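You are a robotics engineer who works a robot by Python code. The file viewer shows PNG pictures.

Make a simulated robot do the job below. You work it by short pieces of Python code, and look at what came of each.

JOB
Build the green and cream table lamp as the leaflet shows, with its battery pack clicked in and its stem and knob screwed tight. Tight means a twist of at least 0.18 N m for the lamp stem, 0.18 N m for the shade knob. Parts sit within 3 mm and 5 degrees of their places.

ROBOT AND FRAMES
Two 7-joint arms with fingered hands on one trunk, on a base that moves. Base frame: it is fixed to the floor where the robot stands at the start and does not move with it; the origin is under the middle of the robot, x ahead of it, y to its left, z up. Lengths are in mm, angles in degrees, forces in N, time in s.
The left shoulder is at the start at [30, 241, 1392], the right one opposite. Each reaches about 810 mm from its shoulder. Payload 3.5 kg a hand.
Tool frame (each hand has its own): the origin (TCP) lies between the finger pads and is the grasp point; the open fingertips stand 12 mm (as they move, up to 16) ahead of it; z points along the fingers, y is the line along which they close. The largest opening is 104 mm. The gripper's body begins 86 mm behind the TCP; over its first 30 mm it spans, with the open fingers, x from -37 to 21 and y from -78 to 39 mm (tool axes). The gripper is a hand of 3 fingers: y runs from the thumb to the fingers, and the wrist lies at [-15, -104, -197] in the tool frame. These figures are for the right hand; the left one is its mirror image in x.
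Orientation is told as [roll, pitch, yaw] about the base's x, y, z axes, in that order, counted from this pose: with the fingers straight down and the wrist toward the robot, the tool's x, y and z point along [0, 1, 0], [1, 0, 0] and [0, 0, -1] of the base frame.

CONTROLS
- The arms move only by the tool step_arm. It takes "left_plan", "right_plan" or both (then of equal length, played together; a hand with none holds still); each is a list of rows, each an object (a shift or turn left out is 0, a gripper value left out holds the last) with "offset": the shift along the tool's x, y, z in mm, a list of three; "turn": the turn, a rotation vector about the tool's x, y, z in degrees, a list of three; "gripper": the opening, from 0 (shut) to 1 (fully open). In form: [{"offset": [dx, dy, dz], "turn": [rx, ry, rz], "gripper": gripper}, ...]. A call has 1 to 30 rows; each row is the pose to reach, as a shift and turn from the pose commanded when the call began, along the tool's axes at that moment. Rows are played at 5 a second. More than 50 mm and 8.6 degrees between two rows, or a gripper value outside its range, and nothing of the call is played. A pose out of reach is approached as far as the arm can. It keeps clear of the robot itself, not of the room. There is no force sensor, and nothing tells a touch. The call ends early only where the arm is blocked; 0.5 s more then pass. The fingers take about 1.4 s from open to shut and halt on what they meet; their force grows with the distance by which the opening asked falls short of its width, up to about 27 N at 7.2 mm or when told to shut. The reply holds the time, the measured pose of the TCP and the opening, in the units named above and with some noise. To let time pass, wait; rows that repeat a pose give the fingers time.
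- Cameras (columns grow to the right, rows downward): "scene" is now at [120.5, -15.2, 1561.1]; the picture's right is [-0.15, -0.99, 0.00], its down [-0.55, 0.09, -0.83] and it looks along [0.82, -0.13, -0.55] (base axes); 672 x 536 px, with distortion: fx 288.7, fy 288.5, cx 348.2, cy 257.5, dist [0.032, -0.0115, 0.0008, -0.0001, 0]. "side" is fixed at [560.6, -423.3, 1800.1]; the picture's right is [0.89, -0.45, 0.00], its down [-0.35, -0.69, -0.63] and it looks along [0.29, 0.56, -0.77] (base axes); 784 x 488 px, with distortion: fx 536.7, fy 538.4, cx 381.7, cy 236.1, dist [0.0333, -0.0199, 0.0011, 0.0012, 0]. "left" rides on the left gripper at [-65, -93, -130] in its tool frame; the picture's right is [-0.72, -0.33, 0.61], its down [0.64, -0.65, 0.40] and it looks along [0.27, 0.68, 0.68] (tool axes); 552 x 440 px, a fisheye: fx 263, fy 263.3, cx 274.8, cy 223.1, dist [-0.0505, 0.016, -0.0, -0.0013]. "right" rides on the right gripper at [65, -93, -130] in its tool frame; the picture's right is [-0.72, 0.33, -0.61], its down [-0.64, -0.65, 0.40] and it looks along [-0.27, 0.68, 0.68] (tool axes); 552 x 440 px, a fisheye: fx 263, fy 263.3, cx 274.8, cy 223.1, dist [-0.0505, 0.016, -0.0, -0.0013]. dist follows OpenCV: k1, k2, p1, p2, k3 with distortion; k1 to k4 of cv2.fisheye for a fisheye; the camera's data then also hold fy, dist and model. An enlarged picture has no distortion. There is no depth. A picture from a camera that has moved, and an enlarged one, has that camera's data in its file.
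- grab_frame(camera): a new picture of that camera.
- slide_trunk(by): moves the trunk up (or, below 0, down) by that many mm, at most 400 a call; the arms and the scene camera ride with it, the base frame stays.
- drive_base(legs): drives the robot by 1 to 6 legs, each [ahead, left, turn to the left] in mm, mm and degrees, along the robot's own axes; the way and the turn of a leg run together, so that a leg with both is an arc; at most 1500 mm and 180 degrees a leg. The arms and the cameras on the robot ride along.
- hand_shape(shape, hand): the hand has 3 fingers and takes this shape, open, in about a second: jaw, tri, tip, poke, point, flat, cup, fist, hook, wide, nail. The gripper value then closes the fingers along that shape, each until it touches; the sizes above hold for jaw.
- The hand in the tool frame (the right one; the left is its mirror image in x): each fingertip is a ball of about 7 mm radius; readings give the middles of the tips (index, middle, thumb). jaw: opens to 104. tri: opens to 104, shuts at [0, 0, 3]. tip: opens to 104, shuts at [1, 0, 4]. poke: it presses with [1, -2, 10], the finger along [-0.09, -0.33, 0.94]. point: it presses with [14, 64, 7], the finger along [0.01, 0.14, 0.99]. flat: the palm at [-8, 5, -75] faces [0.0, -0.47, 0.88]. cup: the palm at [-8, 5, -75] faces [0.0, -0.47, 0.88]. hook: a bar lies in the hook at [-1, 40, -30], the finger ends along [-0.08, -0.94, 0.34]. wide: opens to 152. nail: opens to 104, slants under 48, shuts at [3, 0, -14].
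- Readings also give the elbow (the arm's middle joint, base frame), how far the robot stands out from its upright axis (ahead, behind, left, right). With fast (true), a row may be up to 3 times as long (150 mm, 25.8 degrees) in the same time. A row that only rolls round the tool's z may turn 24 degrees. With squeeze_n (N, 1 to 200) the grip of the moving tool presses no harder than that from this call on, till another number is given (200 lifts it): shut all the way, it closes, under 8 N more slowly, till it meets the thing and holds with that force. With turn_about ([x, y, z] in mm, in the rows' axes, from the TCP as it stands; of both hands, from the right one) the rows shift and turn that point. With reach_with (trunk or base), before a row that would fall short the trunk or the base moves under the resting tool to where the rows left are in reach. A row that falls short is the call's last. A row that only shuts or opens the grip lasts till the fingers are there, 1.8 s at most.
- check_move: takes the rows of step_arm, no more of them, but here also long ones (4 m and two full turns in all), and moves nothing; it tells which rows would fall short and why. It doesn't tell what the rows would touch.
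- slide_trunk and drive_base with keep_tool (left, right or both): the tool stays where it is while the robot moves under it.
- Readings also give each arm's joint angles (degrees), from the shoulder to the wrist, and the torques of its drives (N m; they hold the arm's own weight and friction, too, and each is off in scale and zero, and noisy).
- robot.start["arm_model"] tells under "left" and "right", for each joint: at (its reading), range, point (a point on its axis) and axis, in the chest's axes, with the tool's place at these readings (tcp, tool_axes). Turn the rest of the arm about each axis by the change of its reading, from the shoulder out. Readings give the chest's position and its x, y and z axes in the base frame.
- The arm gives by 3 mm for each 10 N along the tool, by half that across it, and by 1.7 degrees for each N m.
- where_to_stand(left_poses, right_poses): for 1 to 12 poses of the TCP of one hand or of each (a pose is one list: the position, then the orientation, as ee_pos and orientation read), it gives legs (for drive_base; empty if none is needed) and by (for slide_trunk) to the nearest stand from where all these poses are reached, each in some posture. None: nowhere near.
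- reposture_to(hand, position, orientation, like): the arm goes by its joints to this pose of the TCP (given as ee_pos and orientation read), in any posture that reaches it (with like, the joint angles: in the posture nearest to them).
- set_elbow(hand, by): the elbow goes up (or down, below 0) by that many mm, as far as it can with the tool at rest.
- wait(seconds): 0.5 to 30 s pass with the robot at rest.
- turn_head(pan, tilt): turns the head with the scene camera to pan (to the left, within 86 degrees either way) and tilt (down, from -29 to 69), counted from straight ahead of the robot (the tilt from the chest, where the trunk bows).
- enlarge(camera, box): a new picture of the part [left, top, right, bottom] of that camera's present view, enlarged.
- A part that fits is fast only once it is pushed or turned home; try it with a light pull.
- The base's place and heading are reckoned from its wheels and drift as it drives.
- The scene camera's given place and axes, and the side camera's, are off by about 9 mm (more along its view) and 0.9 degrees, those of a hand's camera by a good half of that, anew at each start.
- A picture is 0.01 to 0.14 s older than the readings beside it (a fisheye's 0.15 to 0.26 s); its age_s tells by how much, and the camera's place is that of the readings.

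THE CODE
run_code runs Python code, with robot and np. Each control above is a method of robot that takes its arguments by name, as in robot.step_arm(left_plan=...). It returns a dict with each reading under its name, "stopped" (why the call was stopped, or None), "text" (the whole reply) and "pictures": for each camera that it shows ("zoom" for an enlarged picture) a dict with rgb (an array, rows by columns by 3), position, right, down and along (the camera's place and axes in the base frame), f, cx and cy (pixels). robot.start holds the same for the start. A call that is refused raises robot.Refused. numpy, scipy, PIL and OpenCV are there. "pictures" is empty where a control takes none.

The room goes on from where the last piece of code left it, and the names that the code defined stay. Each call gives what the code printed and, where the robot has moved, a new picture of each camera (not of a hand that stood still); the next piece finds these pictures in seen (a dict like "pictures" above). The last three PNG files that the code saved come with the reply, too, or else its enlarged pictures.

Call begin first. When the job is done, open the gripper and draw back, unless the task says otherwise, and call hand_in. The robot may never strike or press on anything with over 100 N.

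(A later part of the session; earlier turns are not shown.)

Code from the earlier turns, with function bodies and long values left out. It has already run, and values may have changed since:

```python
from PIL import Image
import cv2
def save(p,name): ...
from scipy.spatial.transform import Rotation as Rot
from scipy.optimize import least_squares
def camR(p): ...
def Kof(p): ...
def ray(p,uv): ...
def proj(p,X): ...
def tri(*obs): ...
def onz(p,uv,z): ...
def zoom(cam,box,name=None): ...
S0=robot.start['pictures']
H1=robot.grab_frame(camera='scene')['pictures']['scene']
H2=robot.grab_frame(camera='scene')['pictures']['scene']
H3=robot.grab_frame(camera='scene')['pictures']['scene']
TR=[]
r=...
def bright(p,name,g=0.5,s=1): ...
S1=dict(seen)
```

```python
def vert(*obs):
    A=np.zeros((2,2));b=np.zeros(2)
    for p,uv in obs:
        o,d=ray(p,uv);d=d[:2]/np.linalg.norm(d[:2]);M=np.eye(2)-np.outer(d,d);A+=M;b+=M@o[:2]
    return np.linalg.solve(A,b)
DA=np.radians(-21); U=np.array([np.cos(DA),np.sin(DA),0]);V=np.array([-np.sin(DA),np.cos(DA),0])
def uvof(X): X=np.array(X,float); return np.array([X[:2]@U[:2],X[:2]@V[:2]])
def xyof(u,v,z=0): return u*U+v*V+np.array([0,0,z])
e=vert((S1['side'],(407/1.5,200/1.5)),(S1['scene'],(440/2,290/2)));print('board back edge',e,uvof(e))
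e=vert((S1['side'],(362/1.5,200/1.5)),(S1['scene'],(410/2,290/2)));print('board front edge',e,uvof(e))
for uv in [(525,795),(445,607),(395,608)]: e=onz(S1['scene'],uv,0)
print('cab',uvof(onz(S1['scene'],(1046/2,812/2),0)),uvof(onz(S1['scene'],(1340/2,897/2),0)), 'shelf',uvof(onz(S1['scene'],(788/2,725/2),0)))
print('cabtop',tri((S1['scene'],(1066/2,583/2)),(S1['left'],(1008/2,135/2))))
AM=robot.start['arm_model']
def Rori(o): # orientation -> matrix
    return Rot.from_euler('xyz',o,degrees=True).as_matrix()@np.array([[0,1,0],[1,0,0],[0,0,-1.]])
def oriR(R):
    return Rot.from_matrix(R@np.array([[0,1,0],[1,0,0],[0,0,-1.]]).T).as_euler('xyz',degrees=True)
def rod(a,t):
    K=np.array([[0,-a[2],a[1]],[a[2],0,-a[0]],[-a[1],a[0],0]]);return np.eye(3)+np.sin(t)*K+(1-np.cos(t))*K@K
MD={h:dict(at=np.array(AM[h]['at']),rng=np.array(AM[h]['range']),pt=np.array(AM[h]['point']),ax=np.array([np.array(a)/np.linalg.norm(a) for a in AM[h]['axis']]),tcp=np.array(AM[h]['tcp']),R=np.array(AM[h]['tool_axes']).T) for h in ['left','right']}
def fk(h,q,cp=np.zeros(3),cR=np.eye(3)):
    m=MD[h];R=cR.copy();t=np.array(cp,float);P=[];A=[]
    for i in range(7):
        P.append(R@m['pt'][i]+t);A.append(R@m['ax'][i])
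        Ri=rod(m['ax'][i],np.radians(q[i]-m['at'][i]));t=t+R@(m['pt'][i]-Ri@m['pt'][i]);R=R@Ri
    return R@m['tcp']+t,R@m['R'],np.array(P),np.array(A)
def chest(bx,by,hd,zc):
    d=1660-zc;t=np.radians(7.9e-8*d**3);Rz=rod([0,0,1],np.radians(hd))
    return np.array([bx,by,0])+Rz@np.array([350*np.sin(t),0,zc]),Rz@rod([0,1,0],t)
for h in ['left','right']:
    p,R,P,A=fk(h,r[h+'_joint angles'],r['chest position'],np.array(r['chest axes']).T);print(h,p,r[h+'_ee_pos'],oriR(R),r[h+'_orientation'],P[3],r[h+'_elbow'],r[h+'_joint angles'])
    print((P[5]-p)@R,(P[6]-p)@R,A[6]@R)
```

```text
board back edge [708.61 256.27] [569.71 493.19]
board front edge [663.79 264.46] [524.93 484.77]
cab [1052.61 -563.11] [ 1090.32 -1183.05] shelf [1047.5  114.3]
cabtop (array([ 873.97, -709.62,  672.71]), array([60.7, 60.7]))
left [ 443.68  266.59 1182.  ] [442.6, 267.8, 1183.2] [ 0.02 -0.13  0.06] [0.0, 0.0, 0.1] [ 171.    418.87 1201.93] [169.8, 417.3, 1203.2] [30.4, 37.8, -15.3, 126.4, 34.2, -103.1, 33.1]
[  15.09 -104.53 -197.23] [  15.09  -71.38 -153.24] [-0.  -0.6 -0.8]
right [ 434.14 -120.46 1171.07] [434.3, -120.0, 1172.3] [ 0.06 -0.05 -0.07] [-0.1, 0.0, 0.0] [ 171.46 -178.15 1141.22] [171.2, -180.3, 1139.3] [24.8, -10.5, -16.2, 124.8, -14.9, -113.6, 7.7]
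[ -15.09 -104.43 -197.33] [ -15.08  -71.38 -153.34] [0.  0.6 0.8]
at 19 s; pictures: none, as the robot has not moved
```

```python
import time
def ik(h,p,R,q0,cp,cR,el=None,n=40):
    m=MD[h];q=np.array(q0,float);lo,hi=m['rng'][:,0],m['rng'][:,1]
    for it in range(n):
        pp,RR,P,A=fk(h,q,cp,cR)
        E=R@RR.T; e=np.r_[p-pp,200*Rot.from_matrix(E).as_rotvec()]
        J=np.vstack([np.cross(A,pp-P).T,200*A.T])
        if el is not None and it<n-8:
            Je=np.cross(A,P[3]-P).T;Je[:,3:]=0
            J=np.vstack([J,0.15*Je]);e=np.r_[e,0.15*(el-P[3])]
        elif np.linalg.norm(e)<0.3: break
        w=np.ones(7)
        for k in range(2):
            Jw=J*w;dq=np.linalg.solve(Jw.T@Jw+100*np.eye(7),Jw.T@e)*w
            bad=((q<=lo+1e-6)&(dq<0))|((q>=hi-1e-6)&(dq>0))
            if not bad.any():break
            w[bad]=0
        dq=np.degrees(dq);dq*=min(1,25/max(1e-9,abs(dq).max()));q=np.clip(q+dq,lo,hi)
    pp,RR,P,A=fk(h,q,cp,cR)
    return q,np.linalg.norm(np.r_[p-pp,200*Rot.from_matrix(R@RR.T).as_rotvec()])
def boxd(X,lo,hi): return np.linalg.norm(np.maximum(np.maximum(np.array(lo)-X,X-np.array(hi)),0),axis=1)
def obsd(X):
    W=np.c_[X@U,X@V,X[:,2]]
    db=boxd(W,[480,480,0],[575,1500,1600])
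    a=np.array([126,885.]);b=np.array([283,1147.]);t=np.clip(((W[:,1:]-a)@(b-a))/((b-a)@(b-a)),0,1)
    d2=np.linalg.norm(W[:,1:]-(a+t[:,None]*(b-a)),axis=1);du=np.maximum(np.maximum(825-W[:,0],W[:,0]-1252),0)
    dl=np.minimum(np.hypot(d2,du),boxd(W,[825,200,880],[1252,320,900]))
    dd=boxd(W,[465,92,400],[1410,705,880])
    return db,dl,dd
def armpts(h,q,cp,cR):
    p,R,P,A=fk(h,q,cp,cR);sx=-1 if h=='left' else 1
    X=[];rad=[]
    for a,b,rr in [(P[1],P[3],58),(P[3],P[5],50),(P[5],p+R@[0,-15,-80],45)]:
        for t in np.linspace(0,1,7): X.append(a+t*(b-a));rad.append(rr)
    X.append(p+R@[65*sx,-93,-130]);rad.append(25)
    return np.array(X),np.array(rad)
def clear(h,q,cp,cR):
    X,rad=armpts(h,q,cp,cR);return np.array([(d-rad).min() for d in obsd(X)])
def stand(u,v,phi,zc):
    b=xyof(u,v);return chest(b[0],b[1],phi-21,zc)
def Ryaw(phi,pitch=0): return Rori([0,pitch,phi-21])
qL0=np.array([60,50,-30,70,30,-50,20.])
t0=time.time()
tasks={'white':(856,589,895),'green':(859,451,935),'cream':(1005,431,930),'stem':(1116,568,1020),'batt':(1119,502,900)}
for (u,v,phi,zc) in [(740,-130,30,1300),(740,-130,45,1300),(740,-130,30,1200),(700,-130,20,1200),(760,-130,30,1400)]:
    cp,cR=stand(u,v,phi,zc);sh=cp+cR@[20,240,0];print('stand',u,v,phi,zc,'shoulder',uvof(sh))
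    for nm,t in tasks.items():
        out=[]
        for yaw in [0,30,60,90]:
            p=xyof(*t);R=Ryaw(yaw);el=(sh+p+[0,0,200])/2+cR@[0,150,50]
            q,e=ik('left',p,R,qL0,cp,cR,el);out.append(f"{yaw}: e{e:.0f} {clear('left',q,cp,cR)[:2].round()}")
        print('  ',nm,' | '.join(out))
print(time.time()-t0)
```

```text
stand 740 -130 30 1300 shoulder [656.77  99.08]
   white 0: e0 [ 46. 156.] | 30: e0 [ 35. 180.] | 60: e0 [ 36. 158.] | 90: e0 [ 52. 130.]
   green 0: e0 [ 31. 118.] | 30: e0 [49. 74.] | 60: e0 [33. 42.] | 90: e0 [40. 15.]
   cream 0: e0 [94. 91.] | 30: e0 [91. 58.] | 60: e0 [108.  18.] | 90: e0 [145.  -2.]
   stem 0: e27 [203.  86.] | 30: e0 [197.  98.] | 60: e0 [206.  95.] | 90: e0 [270.  64.]
   batt 0: e2 [252.  -1.] | 30: e0 [202.  59.] | 60: e0 [222.  47.] | 90: e0 [275.   4.]
stand 740 -130 45 1300 shoulder [600.32  69.73]
   white 0: e10 [ 74. 130.] | 30: e0 [ 54. 173.] | 60: e0 [ 58. 150.] | 90: e0 [ 73. 117.]
   green 0: e0 [ 46. 118.] | 30: e0 [52. 74.] | 60: e0 [50. 42.] | 90: e0 [54. 15.]
   cream 0: e0 [101.  87.] | 30: e0 [95. 54.] | 60: e0 [116.  16.] | 90: e0 [159.  -5.]
   stem 0: e82 [238.  39.] | 30: e58 [245.  37.] | 60: e54 [216.  67.] | 90: e62 [295.  33.]
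   batt 0: e62 [243. -16.] | 30: e54 [218.  -3.] | 60: e46 [246.  -9.] | 90: e60 [264. -23.]
stand 740 -130 30 1200 shoulder [677.72 111.17]
   white 0: e0 [ 13. 140.] | 30: e0 [ 10. 153.] | 60: e0 [ 24. 151.] | 90: e0 [ 23. 136.]
   green 0: e0 [ 51. 118.] | 30: e0 [63. 74.] | 60: e0 [47. 42.] | 90: e0 [24. 15.]
   cream 0: e0 [48. 91.] | 30: e0 [54. 58.] | 60: e0 [80. 18.] | 90: e0 [122.  -2.]
   stem 0: e0 [211.  28.] | 30: e0 [160.  62.] | 60: e0 [175.  53.] | 90: e0 [226.  26.]
   batt 0: e0 [174.  36.] | 30: e0 [159.  47.] | 60: e0 [180.  30.] | 90: e0 [226.  -1.]
stand 700 -130 20 1200 shoulder [680.55 118.32]
   white 0: e0 [ 20. 133.] | 30: e0 [ 31. 138.] | 60: e0 [ 45. 135.] | 90: e0 [ 33. 130.]
   green 0: e0 [ 35. 118.] | 30: e0 [60. 74.] | 60: e0 [48. 42.] | 90: e0 [30. 15.]
   cream 0: e0 [29. 91.] | 30: e0 [35. 58.] | 60: e0 [81. 18.] | 90: e0 [124.  -2.]
   stem 0: e0 [195.  41.] | 30: e0 [154.  67.] | 60: e0 [169.  56.] | 90: e0 [219.  29.]
   batt 0: e0 [176.  41.] | 30: e0 [161.  50.] | 60: e0 [180.  33.] | 90: e0 [222.   1.]
stand 760 -130 30 1400 shoulder [664.66  92.08]
   white 0: e23 [ 82. 147.] | 30: e0 [ 74. 163.] | 60: e0 [ 85. 144.] | 90: e0 [ 98. 118.]
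   green 0: e0 [ 41. 118.] | 30: e0 [41. 74.] | 60: e0 [55. 42.] | 90: e0 [70. 15.]
   cream 0: e0 [123.  91.] | 30: e0 [128.  58.] | 60: e0 [143.  18.] | 90: e0 [176.  -2.]
   stem 0: e44 [247.  97.] | 30: e9 [266.  93.] | 60: e0 [257. 114.] | 90: e28 [268. 103.]
   batt 0: e52 [220.  59.] | 30: e27 [246.  34.] | 60: e11 [305.  -4.] | 90: e39 [320. -23.]
1.8628454208374023
at 19 s; pictures: none, as the robot has not moved
```

```python
def yawrange(h,p,cp,cR,y0,side=150):
    sg=1 if h=='left' else -1
    sh=cp+cR@[20,240*sg,0];el=(sh+p+[0,0,200])/2+cR@[0,side*sg,-60]
    q0=np.array([30,40,-15,110,30,-90,30.]) if h=='left' else np.array([30,40,15,110,-30,-90,-30.])
    q0,e=ik(h,p,Ryaw(y0),q0,cp,cR,el)
    if e>2: return None
    out=[]
    for s in [-1,1]:
        q=q0.copy();y=y0
        for k in range(18):
            q2,e=ik(h,p,Ryaw(y+s*10),q,cp,cR)
            if e>2 or abs(q2-q).max()>35 or clear(h,q2,cp,cR).min()<20: break
            q=q2;y+=s*10
        out.append(y)
    return out,q0.round()
for (u,v,phi) in [(430,-130,60),(560,-130,50),(560,-130,70),(640,-140,90)]:
    for zc in [1350,1450,1600]:
        cp,cR=stand(u,v,phi,zc)
        print(u,v,phi,zc,[yawrange('left',xyof(641,272,z),cp,cR,50) for z in [905,1100]])
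```

```text
430 -130 60 1350 [([-70, 150], array([ 50.,  18., -84.,  92.,  14., -69.,  72.])), ([-130, 180], array([ 67.,  20., -72., 111.,  34., -94.,  69.]))]
430 -130 60 1450 [([0, 110], array([ 43.,  11., -88.,  67.,   8., -51.,  76.])), ([-90, 170], array([ 56.,  20., -79., 102.,  24., -81.,  69.]))]
430 -130 60 1600 [None, ([0, 130], array([ 46.,  14., -87.,  77.,  12., -58.,  73.]))]
560 -130 50 1350 [([-20, 150], array([ 43.,  52., -89., 122.,   5., -70.,  87.])), None]
560 -130 50 1450 [([-130, 230], array([ 38.,  43., -95., 100.,  -4., -57.,  96.])), ([-130, 130], array([ 45.,  56., -76., 134.,  19., -81.,  79.]))]
560 -130 50 1600 [([-10, 110], array([ 29.,  20., -99.,  49., -21., -32., 117.])), ([-130, 170], array([ 40.,  47., -93., 109.,   1., -62.,  91.]))]
560 -130 70 1350 [([-130, 160], array([ 45.,  31., -83., 106.,  13., -65.,  65.])), ([-130, 150], array([ 61.,  32., -69., 127.,  37., -92.,  61.]))]
560 -130 70 1450 [([-50, 160], array([ 40.,  24., -89.,  84.,   6., -48.,  70.])), ([-130, 160], array([ 51.,  33., -76., 118.,  24., -77.,  61.]))]
560 -130 70 1600 [None, ([0, 180], array([ 42.,  27., -87.,  93.,  10., -55.,  67.]))]
640 -140 90 1350 [([-70, 190], array([ 45.,  23., -79.,  97.,  24., -56.,  39.])), ([-130, 200], array([ 61.,  24., -67., 117.,  43., -82.,  41.]))]
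640 -140 90 1450 [([-20, 150], array([ 39.,  16., -84.,  74.,  20., -37.,  39.])), ([-130, 140], array([ 50.,  24., -73., 108.,  33., -69.,  38.]))]
640 -140 90 1600 [None, ([-40, 160], array([ 41.,  19., -82.,  84.,  23., -45.,  38.]))]
at 19 s; pictures: none, as the robot has not moved
```

```python
ST={'r':r}; CMD={}
def upd(r,sync=False):
    ST['r']=r
    if sync:
        for h in ['left','right']: CMD[h]=(np.array(r[h+'_ee_pos'],float),Rori(r[h+'_orientation']))
    return r
def pose(h,r=None):
    r=r or ST['r'];return np.array(r[h+'_ee_pos'],float),Rori(r[h+'_orientation'])
def extra(r):
    keys=('clock','left_','right_','trunk travel','robot x','stands out','chest ','head pan')
    return [l for l in r['text'].split('\n') if not l.startswith(keys)]
def uvz(p): return np.r_[uvof(p),p[2]]
def chestnow():
    r=ST['r'];return np.array(r['chest position'],float),np.array(r['chest axes'],float).T
def rep(h='left'):
    r=ST['r'];p,R=pose(h);o=oriR(R)
    print(f"[{r['clock']}] {h} uvz",uvz(p).round(1),'ori',(o+[0,0,21]).round(1),'open',r[h+'_opening'],'d(cmd)',uvz(p-CMD[h][0]).round(1),'q',np.round(r[h+'_joint angles']).astype(int),'elb',uvz(np.array(r[h+'_elbow'])).round(),'clr',clear(h,r[h+'_joint angles'],*chestnow()).round(),'zc',r['chest position'][2],r['stopped'] or '',extra(r) or '')
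def rows_for(h,poses,g=None):
    p0,R0=CMD[h];rows=[]
    for i,(p,R) in enumerate(poses):
        row={'offset':[float(x) for x in R0.T@(p-p0)],'turn':[float(x) for x in Rot.from_matrix(R0.T@R).as_rotvec(degrees=True)]}
        if g is not None: row['gripper']=float(g)
        rows.append(row)
    return rows
def interp(a,b,step=30,ang=6):
    (p0,R0),(p1,R1)=a,b;rv=Rot.from_matrix(R0.T@R1).as_rotvec()
    n=max(1,int(np.ceil(np.linalg.norm(p1-p0)/step)),int(np.ceil(np.degrees(np.linalg.norm(rv))/ang)))
    return [(p0+(p1-p0)*k/n,R0@Rot.from_rotvec(rv*k/n).as_matrix()) for k in range(1,n+1)]
def play(h,poses,g=None,tol=8,**kw):
    for i in range(0,len(poses),30):
        ch=poses[i:i+30]
        r=upd(robot.step_arm(**{h+'_plan':rows_for(h,ch,g)},**kw));CMD[h]=ch[-1]
        p,R=pose(h);dp=np.linalg.norm(p-ch[-1][0]);da=np.degrees(Rot.from_matrix(R.T@ch[-1][1]).magnitude())
        if r['stopped'] or dp>tol or da>4 or any('short' in l for l in extra(r)):
            rep(h);CMD[h]=(p,R);raise RuntimeError(f'move fell short {dp:.1f} {da:.1f} {r["stopped"]} {extra(r)}')
    return r
def move(h,p=None,R=None,g=None,step=30,ang=6,**kw):
    p=CMD[h][0] if p is None else np.array(p,float);R=CMD[h][1] if R is None else R
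    return play(h,interp(CMD[h],(p,R),step,ang),g,**kw)
def rel(h,du=0,dv=0,dz=0,**kw): return move(h,CMD[h][0]+xyof(du,dv,dz),**kw)
def grip(h,g,n=1,**kw): return play(h,[CMD[h]]*n,g,**kw)
def trunk(by,**kw):
    r=upd(robot.slide_trunk(by=float(by),**kw),True);print('trunk',r['chest position'],r['stopped'],extra(r));return r
def drive(u,v,phi,**kw):
    x,y,hd=ST['r']['robot x, y, heading'];t=xyof(u,v);d=rod([0,0,1],np.radians(-hd))@(t-[x,y,0])
    r=upd(robot.drive_base(legs=[[float(d[0]),float(d[1]),float(phi-21-hd)]],**kw),True)
    x,y,hd=r['robot x, y, heading'];print('base',uvof([x,y,0]),hd+21,r['stopped'],extra(r));return r
upd(r,True)
trunk(120)
move('right',[400,-330,1280],Rori([0,0,-10]));rep('right')
move('left',[400,240,1290]);rep('left')
```

```text
trunk [0.2, 0.6, 1519.7] None []
[22.7] right uvz [ 492.5 -164.  1280.2] ori [ 0.3  0.2 10.9] open 103.8 d(cmd) [0.8 0.7 0.2] q [  14   32    4  132   26 -107   25] elb [ 247. -333. 1282.] clr [581. 561. 501.] zc 1519.8  ["right joints allow a turn about the tool's z of: [20.0, -220.0]"]
[23.5] left uvz [ 288.2  367.1 1290.5] ori [ 0.  -0.1 21.1] open 103.5 d(cmd) [ 0.8 -0.3  0.5] q [  26   38  -19  135   31 -106   39] elb [  -6.  446. 1310.] clr [192. 555. 481.] zc 1519.8  ["left joints allow a turn about the tool's z of: [230.0, -20.0]"]
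at 23 s; pictures: scene, right, left, side
```

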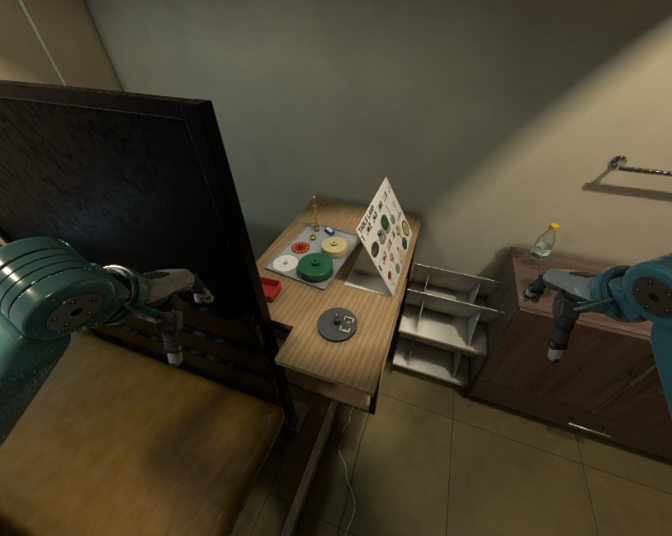

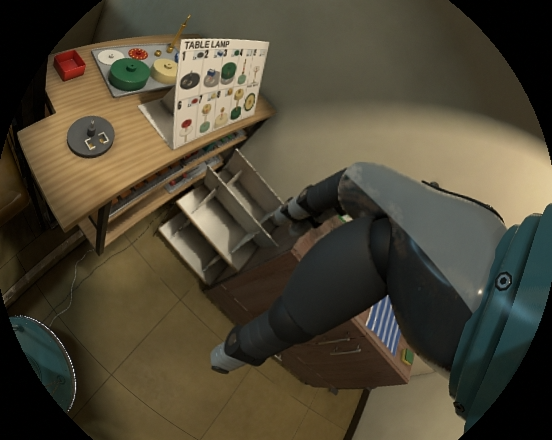

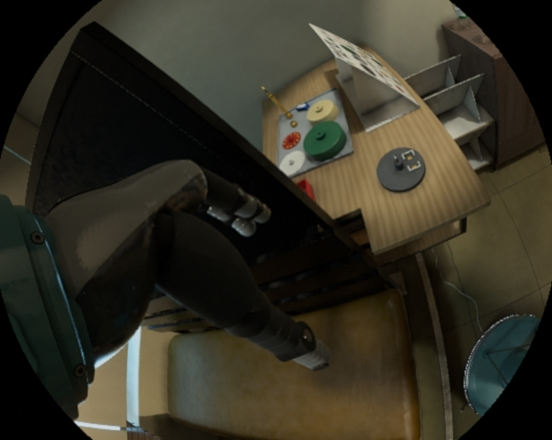

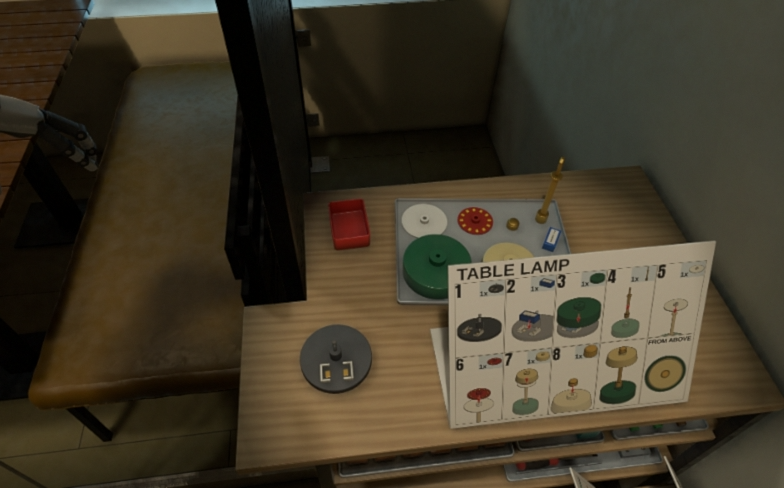

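```python
drive(250,-200,45)
drive(510,-160,60)
rep('left');rep('right')
r=robot.turn_head(pan=10,tilt=50)
```

```text
base [ 285.19 -145.24] 44.1 None []
base [ 512.34 -122.53] 59.6 None []
[28.4] left uvz [ 507.3  342.  1289.5] ori [ 0.  -0.1 59.7] open 103.5 d(cmd) [0. 0. 0.] q [  26   38  -19  135   32 -106   39] elb [ 227.  218. 1310.] clr [105. 351. 434.] zc 1520.5  
[28.4] right uvz [ 998.7   57.  1281.4] ori [ 0.2  0.1 49.7] open 103.8 d(cmd) [0. 0. 0.] q [  15   32    4  132   26 -107   25] elb [ 915. -228. 1280.] clr [526. 275. 438.] zc 1520.5
at 29 s; pictures: scene, right, left, side
```

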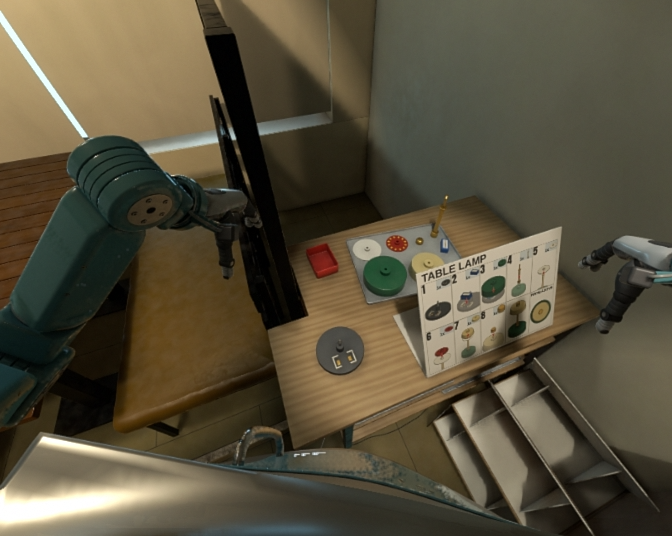

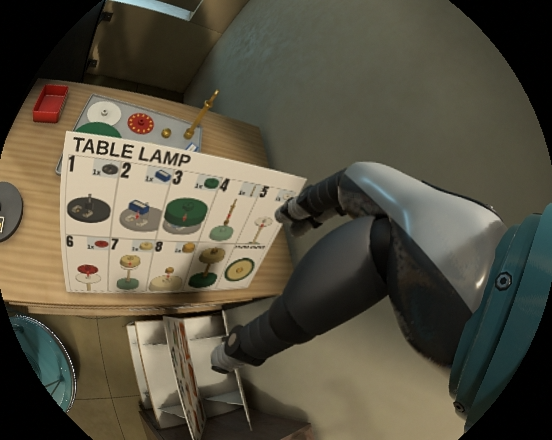

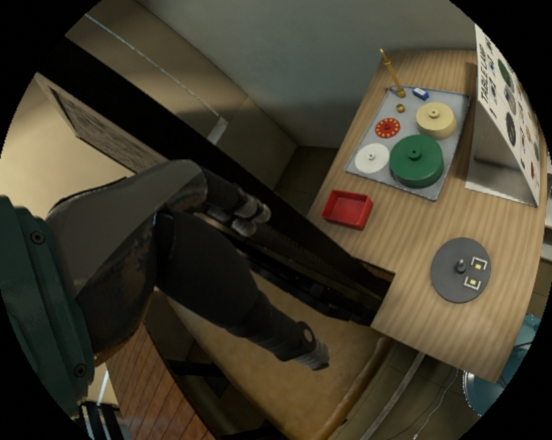

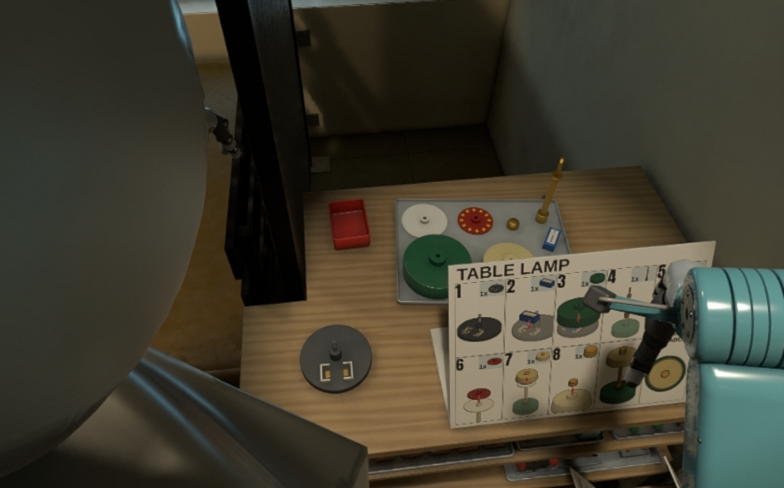

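```python
def drive(u,v,phi,**kw):
    x,y,hd=ST['r']['robot x, y, heading'];t=xyof(u,v);th=np.radians(phi-21-hd)
    d=rod([0,0,1],np.radians(-hd)-th/2)@(t-[x,y,0])/np.sinc(th/2/np.pi)
    r=upd(robot.drive_base(legs=[[float(d[0]),float(d[1]),float(phi-21-hd)]],**kw),True)
    x,y,hd=r['robot x, y, heading'];print('base',uvof([x,y,0]),round(hd+21,1),r['stopped'],extra(r));return r
drive(505,-150,60)
trunk(-100)
move('left',xyof(600,290,1150));rep('left')
move('left',xyof(620,290,1020));rep('left')
```

```text
base [ 499.77 -152.85] 60.1 None []
trunk [420.4, -318.3, 1422.1] None []
[34.0] left uvz [ 599.   290.  1148.9] ori [ 0.1  0.1 60.1] open 103.5 d(cmd) [-1.   0.  -1.1] q [  32   22  -37  124   14 -105   44] elb [ 306.  187. 1188.] clr [158. 202. 288.] zc 1422.0  ["left joints allow a turn about the tool's z of: [230.0, -20.0]"]
[35.3] left uvz [ 620.6  290.4 1020. ] ori [ 0.1  0.  60.1] open 103.5 d(cmd) [0.6 0.4 0. ] q [ 22  22 -44 109   4 -82  48] elb [ 288.  140. 1164.] clr [160. 169. 175.] zc 1420.4  ["left joints allow a turn about the tool's z of: [210.0, -70.0]"]
at 35 s; pictures: scene, right, left, side
```

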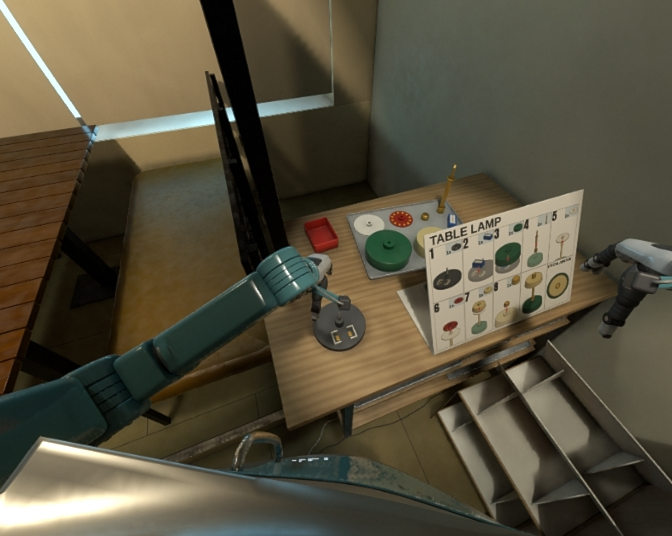

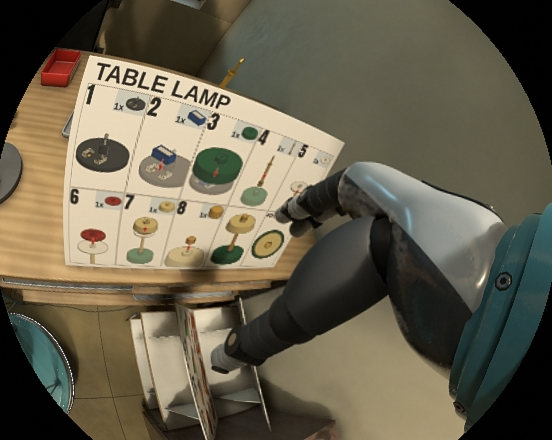

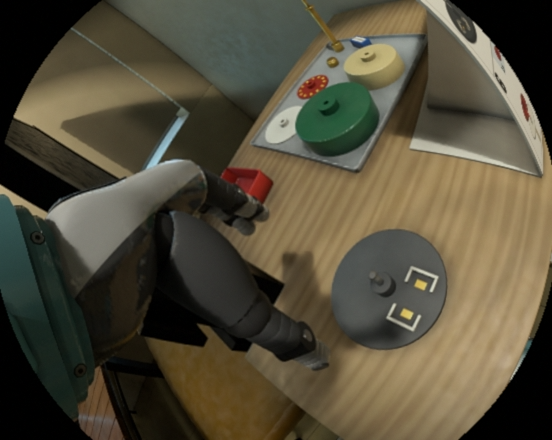

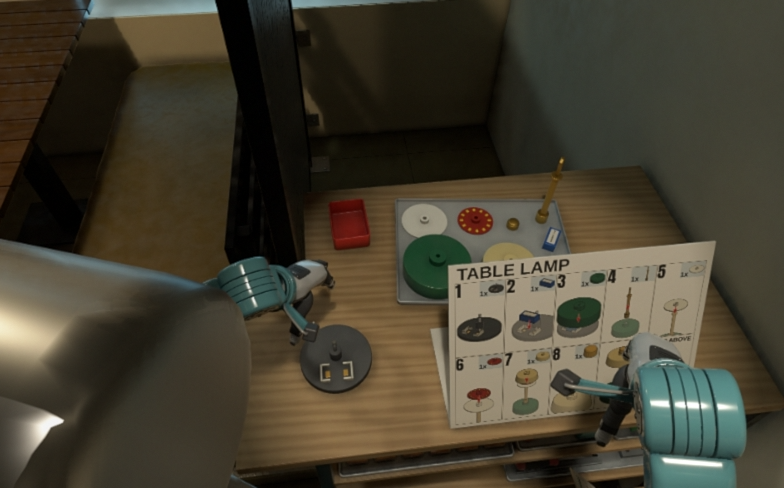

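```python
LAST={}
def look(cam,X,half,name=None):
    """enlarged view about world point X; half = half size in mm"""
    p=robot.grab_frame(camera=cam)['pictures'][cam];LAST[cam]=p
    c=proj(p,X);d=np.linalg.norm(np.array(X)-p['position']);H,W=p['rgb'].shape[:2]
    s=max(p['f']*half/d,W/12.);sy=s if cam in('left','right') else s*H/W
    c=np.array([np.clip(c[0],s,W-s),np.clip(c[1],sy,H-sy)])
    z=zoom(cam,[c[0]-s,c[1]-sy,c[0]+s,c[1]+sy],name)
    if cam in('left','right'): z['tool']=pose(cam);z['full']=p;z['hand']=cam
    return z
z=look('left',xyof(641,255,895),75,'a.png')
print({k:(v if k not in('rgb','full') else '') for k,v in z.items()})
p,R=pose('left');f=z['full'];print((f['position']-p)@R,(R.T@camR(f)).T.round(4).tolist())
print((camR(f).T@camR(z)).round(4))
def gold(z):
    hsv=cv2.cvtColor(z['rgb'],cv2.COLOR_RGB2HSV)
    print(hsv[::40,::40,1].max())
```

```text
{'position': array([ 652.5,  -61. , 1148.2]), 'right': array([ 0.2 , -0.76, -0.61]), 'down': array([-0.91,  0.09, -0.4 ]), 'along': array([ 0.36,  0.64, -0.68]), 'f': 592.3, 'cx': -86.9, 'cy': 16.6, 'age_s': 0.252, 'rgb': '', 'tool': (array([ 683.4,   48.7, 1020. ]), array([[-0.63,  0.78, -0.  ],
       [ 0.78,  0.63,  0.  ],
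       [ 0.  ,  0.  , -1.  ]])), 'full': '', 'hand': 'left'}
[ -65.42  -93.16 -128.31] [[-0.7197, -0.3257, 0.613], [0.6401, -0.6531, 0.4045], [0.2686, 0.6836, 0.6786]]
[[ 1.  0. -0.]
 [ 0.  1.  0.]
 [-0.  0.  1.]]
at 35 s; pictures: a.png
```

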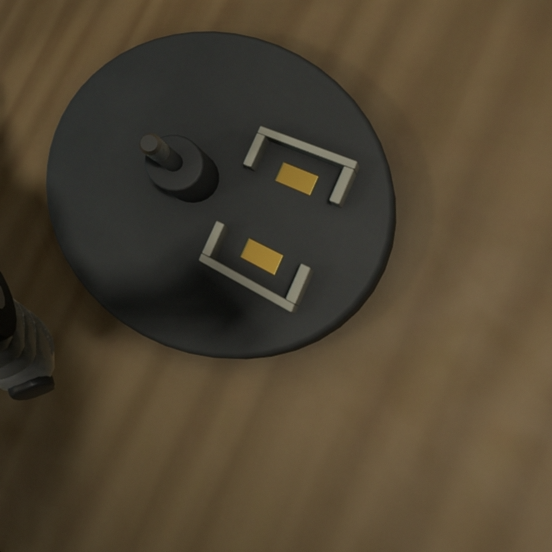

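```python
def gold(z,amin=60):
    im=z['rgb'].astype(float);s=(im[...,0]-im[...,2]);s=cv2.GaussianBlur(s,(0,0),0.8)
    g=(s<14).astype(np.uint8)  # grey things
    n,lab,st,cen=cv2.connectedComponentsWithStats(1-g,connectivity=4);out=[]
    for i in range(1,n):
        if amin<st[i,4]<9000:
            m=lab==i;v=np.percentile(s[m],70)
            if v>40:
                w=np.clip((s-0.3*v)/(0.4*v),0,1)*cv2.dilate(m.astype(np.uint8),np.ones((3,3)))
                ys,xs=np.indices(w.shape);out.append(((w*xs).sum()/w.sum(),(w*ys).sum()/w.sum(),w.sum()))
    return out
print(gold(z))
CAL=[z]
views=[(620,290,1020,30,0,0),(630,280,990,0,0,0),(640,250,1000,-25,0,0),(600,250,1080,20,0,15),(620,290,1060,60,15,0),(610,310,990,90,0,0),(600,290,1000,115,0,0),(580,250,1000,60,0,15),(660,310,1000,60,-12,-15),(640,270,985,55,0,0)]
def Rt(yaw,roll=0,pitch=0): return Rori([roll,pitch,yaw-21])
cp,cR=chestnow();q=np.array(ST['r']['left_joint angles'])
for (u,v,zz,yaw,ro,pi) in views:
    q,e=ik('left',xyof(u,v,zz),Rt(yaw,ro,pi),q,cp,cR);print(q.round(),round(e,1),clear('left',q,cp,cR).round())
```

```text
[(np.float64(296.7360330790303), np.float64(178.32597383271263), np.float64(789.2202950341276)), (np.float64(261.7137984316401), np.float64(256.13158928253466), np.float64(823.1390318096793))]
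[ 28.  32. -47. 107.  29. -65.  21.] 0.0 [155. 174. 175.]
[ 37.  34. -57.  93.  58. -52. -17.] 0.0 [135. 168. 145.]
[ 44.  32. -63.  88.  77. -58. -45.] 0.0 [122. 154. 155.]
[ 48.  36. -62. 112.  50. -82.  24.] 0.0 [183. 177. 236.]
[ 45.  24. -69. 109.  10. -99.  61.] 0.0 [175. 150. 212.]
[ 34.  22. -62.  97.   2. -93.  86.] 0.0 [143. 131. 145.]
[  32.   13.  -57.   94.   -3. -111.  102.] 0.2 [161. 106. 155.]
[ 34.  33. -60. 110.  25. -86.  60.] 0.3 [180. 197. 156.]
[ 26.  30. -59. 102.  -6. -55.  72.] 0.0 [154. 156. 147.]
[ 33.  27. -65. 103.   8. -74.  61.] 0.0 [184. 150. 140.]
at 35 s; pictures: none, as the robot has not moved
```

```python
for (u,v,zz,yaw,ro,pi) in views:
    move('left',xyof(u,v,zz),Rt(yaw,ro,pi));robot.wait(seconds=0.5)
    z=look('left',xyof(635,265,895),75);CAL.append(z)
    p,R=z['tool'];print((z['position']-p)@R,Rot.from_matrix(R.T@camR(z)).as_euler('xyz',degrees=True),'cmd',(z['position']-CMD['left'][0])@CMD['left'][1],Rot.from_matrix(CMD['left'][1].T@camR(z)).as_euler('xyz',degrees=True),len(gold(z)))
rep()
def sheet(ims,name,cols=4,size=380):
    ims=[cv2.resize(i,(size,int(size*i.shape[0]/i.shape[1])),interpolation=cv2.INTER_AREA) for i in ims];h=max(i.shape[0] for i in ims)
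    rows=(len(ims)+cols-1)//cols;S=np.zeros((rows*h,cols*size,3),np.uint8)
    for k,i in enumerate(ims): S[(k//cols)*h:(k//cols)*h+i.shape[0],(k%cols)*size:(k%cols+1)*size]=i
    Image.fromarray(S).save(name)
sheet([z['rgb'] for z in CAL],'a.png')
```

```text
[ -63.22  -91.62 -129.91] [  30.9   -37.84 -155.83] cmd [ -62.96  -91.83 -129.1 ] [  30.61  -37.63 -155.55] 2
[ -64.68  -95.04 -128.33] [  30.92  -37.82 -155.77] cmd [ -63.25  -93.54 -127.2 ] [  30.81  -37.78 -155.7 ] 2
[ -64.63  -92.35 -128.36] [  30.58  -37.76 -155.45] cmd [ -64.52  -93.39 -127.8 ] [  30.7   -37.8  -155.53] 2
[ -63.52  -92.96 -128.82] [  30.79  -37.94 -155.42] cmd [ -63.26  -92.03 -127.32] [  30.87  -37.8  -155.66] 2
[ -64.01  -92.54 -130.  ] [  30.68  -37.69 -155.22] cmd [ -65.15  -92.39 -129.27] [  30.46  -37.72 -155.25] 2
[ -64.93  -92.71 -128.21] [  30.76  -37.77 -155.49] cmd [ -65.92  -92.42 -126.7 ] [  30.71  -37.86 -155.46] 2
[ -65.78  -94.46 -129.97] [  30.79  -37.82 -155.3 ] cmd [ -65.23  -94.   -128.1 ] [  30.9   -37.64 -155.27] 2
[ -65.    -94.98 -130.56] [  30.75  -37.82 -155.76] cmd [ -64.86  -95.26 -129.35] [  30.65  -37.76 -155.4 ] 2
[ -64.99  -92.63 -128.96] [  30.83  -37.85 -155.68] cmd [ -64.6   -93.4  -127.01] [  30.53  -37.8  -155.35] 2
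[ -66.76  -93.28 -129.36] [  30.77  -37.87 -155.52] cmd [ -65.96  -93.4  -127.8 ] [  30.89  -37.91 -155.69] 2
[56.4] left uvz [639.2 270.5 983.6] ori [-0.  -0.1 55.1] open 103.5 d(cmd) [-0.8  0.5 -1.4] q [ 28  25 -58 103   6 -74  56] elb [ 287.  165. 1170.] clr [184. 151. 139.] zc 1420.2  ["left joints allow a turn about the tool's z of: [160.0, -80.0]"]
at 57 s; pictures: scene, left, side, a.png
```

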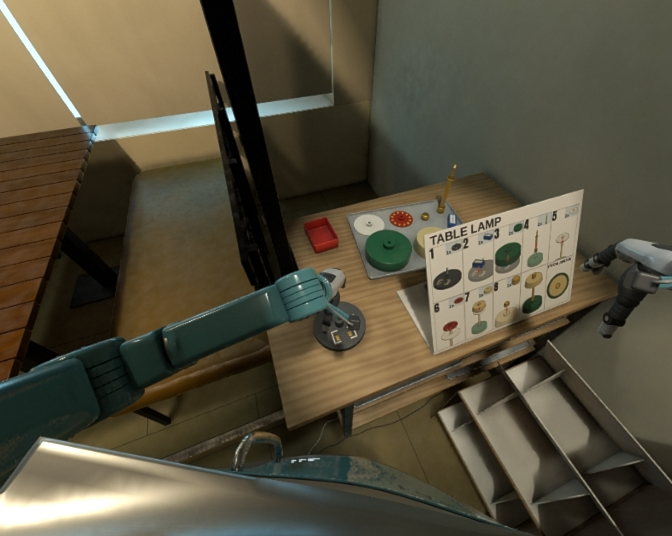

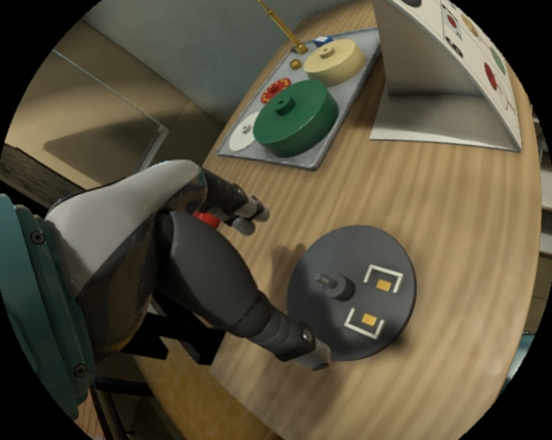

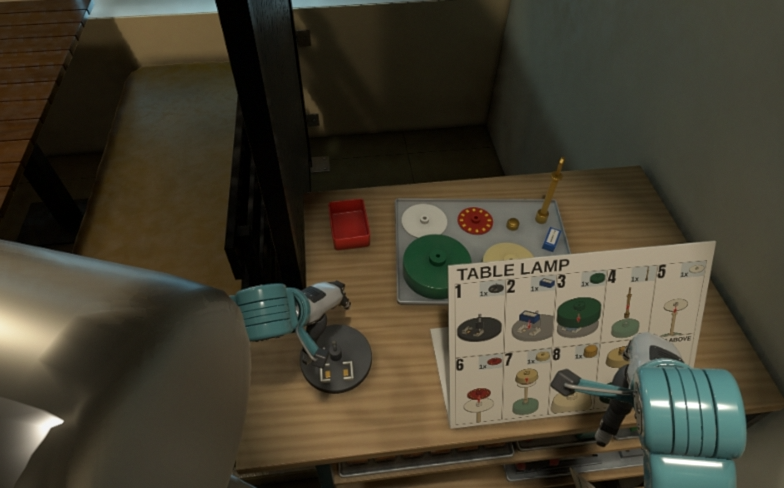

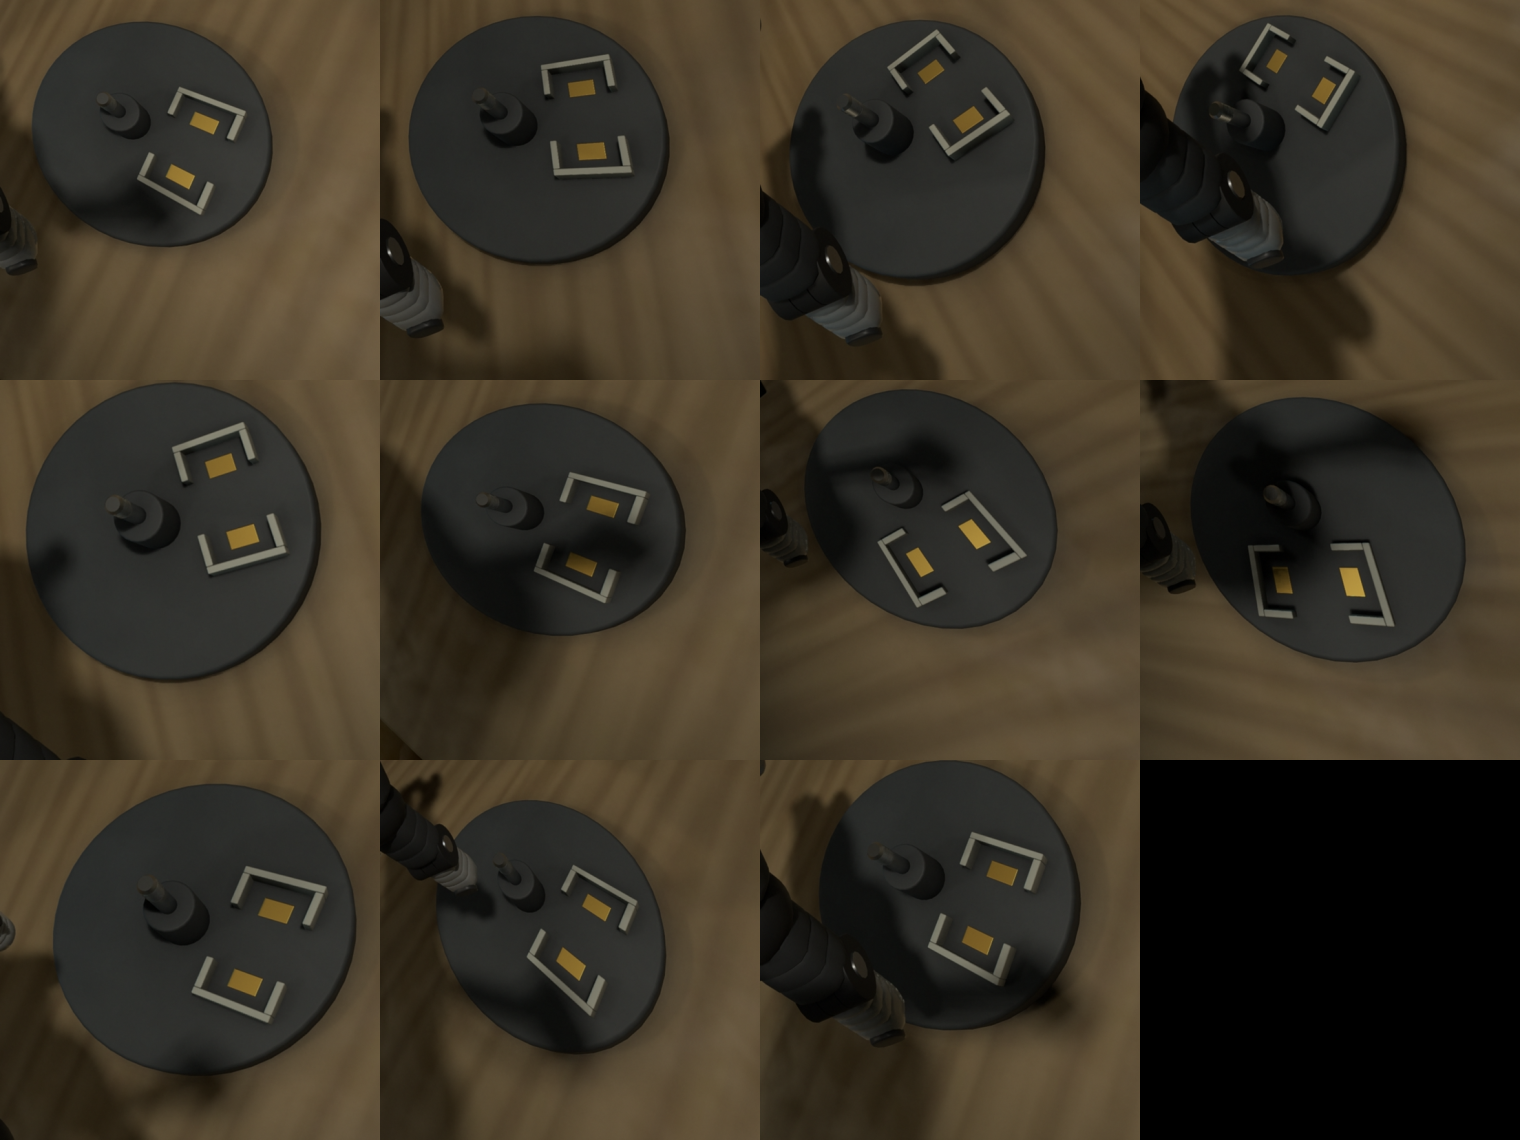

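```python
cmds=[(xyof(620,290,1020),Rt(60))]+[(xyof(u,v,zz),Rt(yaw,ro,pi)) for (u,v,zz,yaw,ro,pi) in views]
Rn=Rot.from_matrix([z['tool'][1].T@camR(z) for z in CAL]).mean().as_matrix();tn=np.mean([(z['position']-z['tool'][0])@z['tool'][1] for z in CAL],0);print(tn)
obs=[]
for z in CAL:
    g=gold(z);g=sorted(g,key=lambda a:uvof(onz(z,a[:2],895))[0]);obs.append(np.array([a[:2] for a in g]))
def withpose(z,p,R):
    y=dict(z);y['position']=p;y['right'],y['down'],y['along']=R.T;return y
def toolfromcam(z):
    R=Rot.from_matrix(camR(z)).as_matrix()@Rn.T;return z['position']-R@tn,R
def avgpose(*ps): return np.mean([p for p,R in ps],0),Rot.from_matrix([R for p,R in ps]).mean().as_matrix()
def fitHE(T):
    def res(x):
        Rm=Rn@Rot.from_rotvec(x[3:6]/100).as_matrix();X=x[6:].reshape(2,3);o=[]
        for z,(p,R),ob in zip(CAL,T,obs):
            y=withpose(z,p+R@(tn+x[:3]),R@Rm);o.append(((proj(y,X)-ob)*np.linalg.norm(X[0]-y['position'])/z['f']).ravel())
        return np.r_[np.concatenate(o),x[:3]/15,x[3:6]/2.5]
    s=least_squares(res,np.r_[np.zeros(6),xyof(620,235,895),xyof(655,235,895)])
    cov=np.linalg.inv(s.jac.T@s.jac)*np.mean(s.fun**2)
    print('rms',np.sqrt(np.mean(s.fun[:-6]**2)).round(3),s.x[:6],uvz(s.x[6:9]),uvz(s.x[9:]),'sd',np.sqrt(np.diag(cov))[:9]);return s
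Tc=[toolfromcam(z) for z in CAL];Tt=[z['tool'] for z in CAL]
for nm,T in [('cam',Tc),('tool',Tt),('cmd',cmds),('cam+tool',[avgpose(a,b) for a,b in zip(Tc,Tt)]),('all',[avgpose(a,b,c) for a,b,c in zip(Tc,Tt,cmds)])]:
    print(nm,end=' ');s=fitHE(T)
for i in range(3):
    r_=robot.wait(seconds=0.5);f=robot.grab_frame(camera='left');print(r_['left_ee_pos'],r_['left_orientation'],r_['left_joint torques'],f['pictures']['left']['position'],f['text'])
```

```text
[ -64.81  -93.25 -129.16]
cam rms 0.837 [-0.2   0.35 -2.15  0.21  0.66 -0.59] [635.9  230.85 893.11] [668.27 230.54 892.9 ] sd [1.52 1.44 1.1  0.52 0.42 0.54 0.33 0.48 2.13]
tool rms 0.703 [-0.56  2.11 -0.32 -0.13 -0.16  0.45] [634.07 231.63 900.93] [665.2  231.3  900.57] sd [1.24 1.19 0.91 0.44 0.35 0.46 0.28 0.4  1.8 ]
cmd rms 0.79 [-1.87  2.09 -2.58 -0.42 -0.27  0.74] [634.16 231.18 903.68] [665.44 230.84 903.2 ] sd [1.41 1.35 1.01 0.49 0.4  0.52 0.31 0.45 2.02]
cam+tool rms 0.649 [-0.4   1.21 -1.23  0.05  0.25 -0.08] [634.99 231.23 896.96] [666.74 230.91 896.72] sd [1.16 1.11 0.84 0.4  0.33 0.42 0.25 0.37 1.66]
all rms 0.635 [-0.91  1.49 -1.69 -0.11  0.08  0.19] [634.72 231.21 899.15] [666.32 230.87 898.84] sd [1.13 1.08 0.82 0.4  0.32 0.41 0.25 0.36 1.62]
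[693.8, 23.8, 983.7] [-0.1, -0.2, 34.1] [8.9, 0.42, 3.74, 4.23, -0.5, 0.38, 0.07] [ 653.7  -84.1 1112.8] taken
[693.7, 23.8, 983.7] [-0.1, -0.1, 34.1] [9.07, 0.24, 3.8, 4.33, -0.5, 0.37, 0.06] [ 653.6  -84.1 1112.7] taken
[693.7, 23.8, 983.7] [-0.1, -0.1, 34.1] [9.07, -0.03, 3.82, 4.29, -0.48, 0.38, 0.07] [ 653.6  -84.1 1112.7] taken
at 58 s; pictures: scene, side
```

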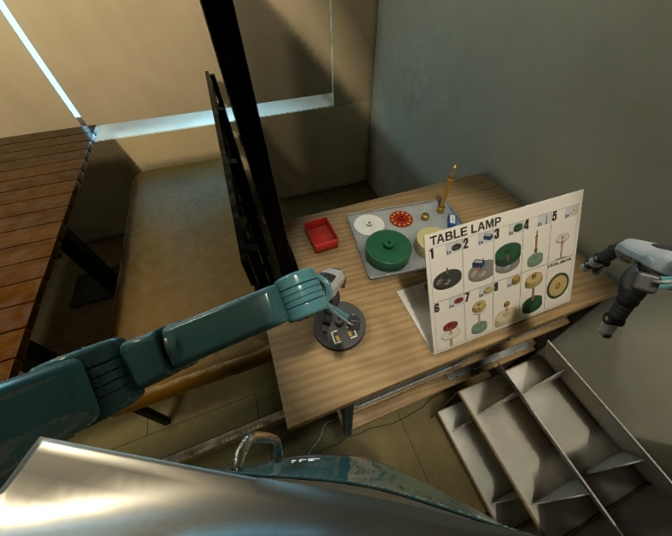

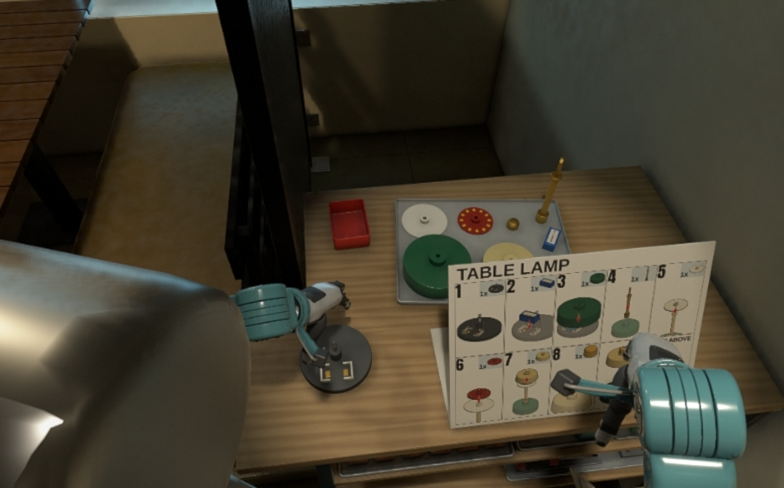

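```python
fulls=[z['full'] for z in CAL]
stk=np.array([cv2.GaussianBlur(f['rgb'],(0,0),1).astype(float) for f in fulls])
mask=np.zeros((440,552),np.uint8);cv2.circle(mask,(275,223),268,255,-1)
cv2.fillPoly(mask,[np.array([(0,185),(50,195),(160,150),(205,155),(280,205),(262,240),(240,245),(275,295),(335,345),(332,378),(300,375),(215,340),(160,315),(105,370),(85,440),(0,440)])],0)
sift=cv2.SIFT_create(contrastThreshold=0.015);KP=[]
for f in fulls:
    g=cv2.cvtColor(f['rgb'],cv2.COLOR_RGB2GRAY);k,d=sift.detectAndCompute(g,mask);KP.append((np.array([a.pt for a in k])-0.25,d))
print([len(k) for k,d in KP])
par={}
def find(a):
    while par.setdefault(a,a)!=a:a=par[a]
    return a
bf=cv2.BFMatcher()
for i in range(11):
    for j in range(i+1,11):
        for m,n in bf.knnMatch(KP[i][1],KP[j][1],k=2):
            if m.distance<0.75*n.distance:
                X,e=tri((fulls[i],KP[i][0][m.queryIdx]),(fulls[j],KP[j][0][m.trainIdx]));d=np.linalg.norm(X-fulls[i]['position'])
                if e.max()/d<0.008: par[find((i,tuple(KP[i][0][m.queryIdx])))]=find((j,tuple(KP[j][0][m.trainIdx])))
tr={}
for a in list(par): tr.setdefault(find(a),[]).append(a)
tracks=[]
for t in tr.values():
    if len(t)>=3 and len({a[0] for a in t})==len(t):
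        X,e=tri(*[(fulls[i],uv) for i,uv in t]);d=np.linalg.norm(X-fulls[t[0][0]]['position'])
        if e.max()/d<0.012 and 150<d<2500: tracks.append((t,X))
print(len(tracks),np.bincount([a[0] for t,X in tracks for a in t]))
def unit(p,uv): o,d=ray(p,uv);return np.linalg.solve(camR(p),d)
OB=[(i,k+2,unit(fulls[i],uv),0.5/263) for k,(t,X) in enumerate(tracks) for i,uv in t]+[(i,k,unit(CAL[i],obs[i][k]),0.7/600) for i in range(11) for k in range(2)]
vi=np.array([o[0] for o in OB]);pi_=np.array([o[1] for o in OB]);dd=np.array([o[2] for o in OB]);sg=np.array([o[3] for o in OB])
T0=[avgpose(a,b,c) for a,b,c in zip(Tc,Tt,cmds)];P0=np.array([t[0] for t in T0]);R0=np.array([t[1] for t in T0])
X0=np.vstack([s.x[6:].reshape(2,3)]+[X for t,X in tracks])
def res(x):
    Rm=Rn@Rot.from_rotvec(x[3:6]/100).as_matrix();v=x[6:72].reshape(11,6);X=x[72:].reshape(-1,3)
    Rv=R0@Rot.from_rotvec(v[:,3:]/100).as_matrix();pc=P0+v[:,:3]+Rv@(tn+x[:3]);Rc=Rv@Rm
    d=np.einsum('nji,nj->ni',Rc[vi],X[pi_]-pc[vi]);d/=np.linalg.norm(d,axis=1)[:,None]
    e=(d-dd)/sg[:,None];e=e/np.sqrt(np.sqrt(1+(e**2).sum(1)/2))[:,None]
    return np.r_[e.ravel(),(v[:,:3]/0.6).ravel(),(v[:,3:]/0.25).ravel(),x[:3]/5,x[3:6]/0.9]
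sB=least_squares(res,np.r_[np.zeros(72),X0.ravel()],x_scale='jac',max_nfev=40)
cov=np.linalg.pinv(sB.jac.T@sB.jac);print(sB.x[:6],np.sqrt(np.diag(cov))[:6],np.sqrt(np.mean(sB.fun[:len(OB)*3]**2)))
print(uvz(sB.x[72:75]),uvz(sB.x[75:78]),np.sqrt(np.diag(cov))[72:75]);print(sB.x[6:72].reshape(11,6))
```

```text
[584, 478, 511, 703, 799, 588, 566, 518, 577, 499, 482]
168 [94 56 26 22 60 80 57 28 90 80 78]
[ 2.    1.13 -1.13  0.27  1.08 -0.71] [0.67 0.79 1.15 0.26 0.22 0.28] 0.6345527546501495
[634.75 230.92 896.23] [666.62 230.5  896.16] [0.41 0.48 2.1 ]
[[-1.57  0.77  5.3  -0.24 -0.28 -0.06]
 [-0.09 -0.17 -0.49  0.03 -0.03  0.  ]
 [ 0.26 -0.33 -0.31  0.01  0.07 -0.16]
 [-0.24  0.01 -0.02  0.12 -0.1   0.06]
 [ 0.37  0.33 -0.57  0.11  0.03 -0.06]
 [ 0.01  0.5  -1.59  0.13  0.02  0.08]
 [-0.04 -0.02 -0.36 -0.1   0.03  0.05]
 [ 0.33 -0.3  -0.48  0.09  0.08  0.17]
 [ 0.12 -0.25 -0.41  0.01  0.08  0.03]
 [ 0.3  -0.38 -0.84  0.13  0.06  0.07]
 [ 0.57 -0.16 -0.24 -0.24 -0.05 -0.17]]
at 58 s; pictures: none, as the robot has not moved
```

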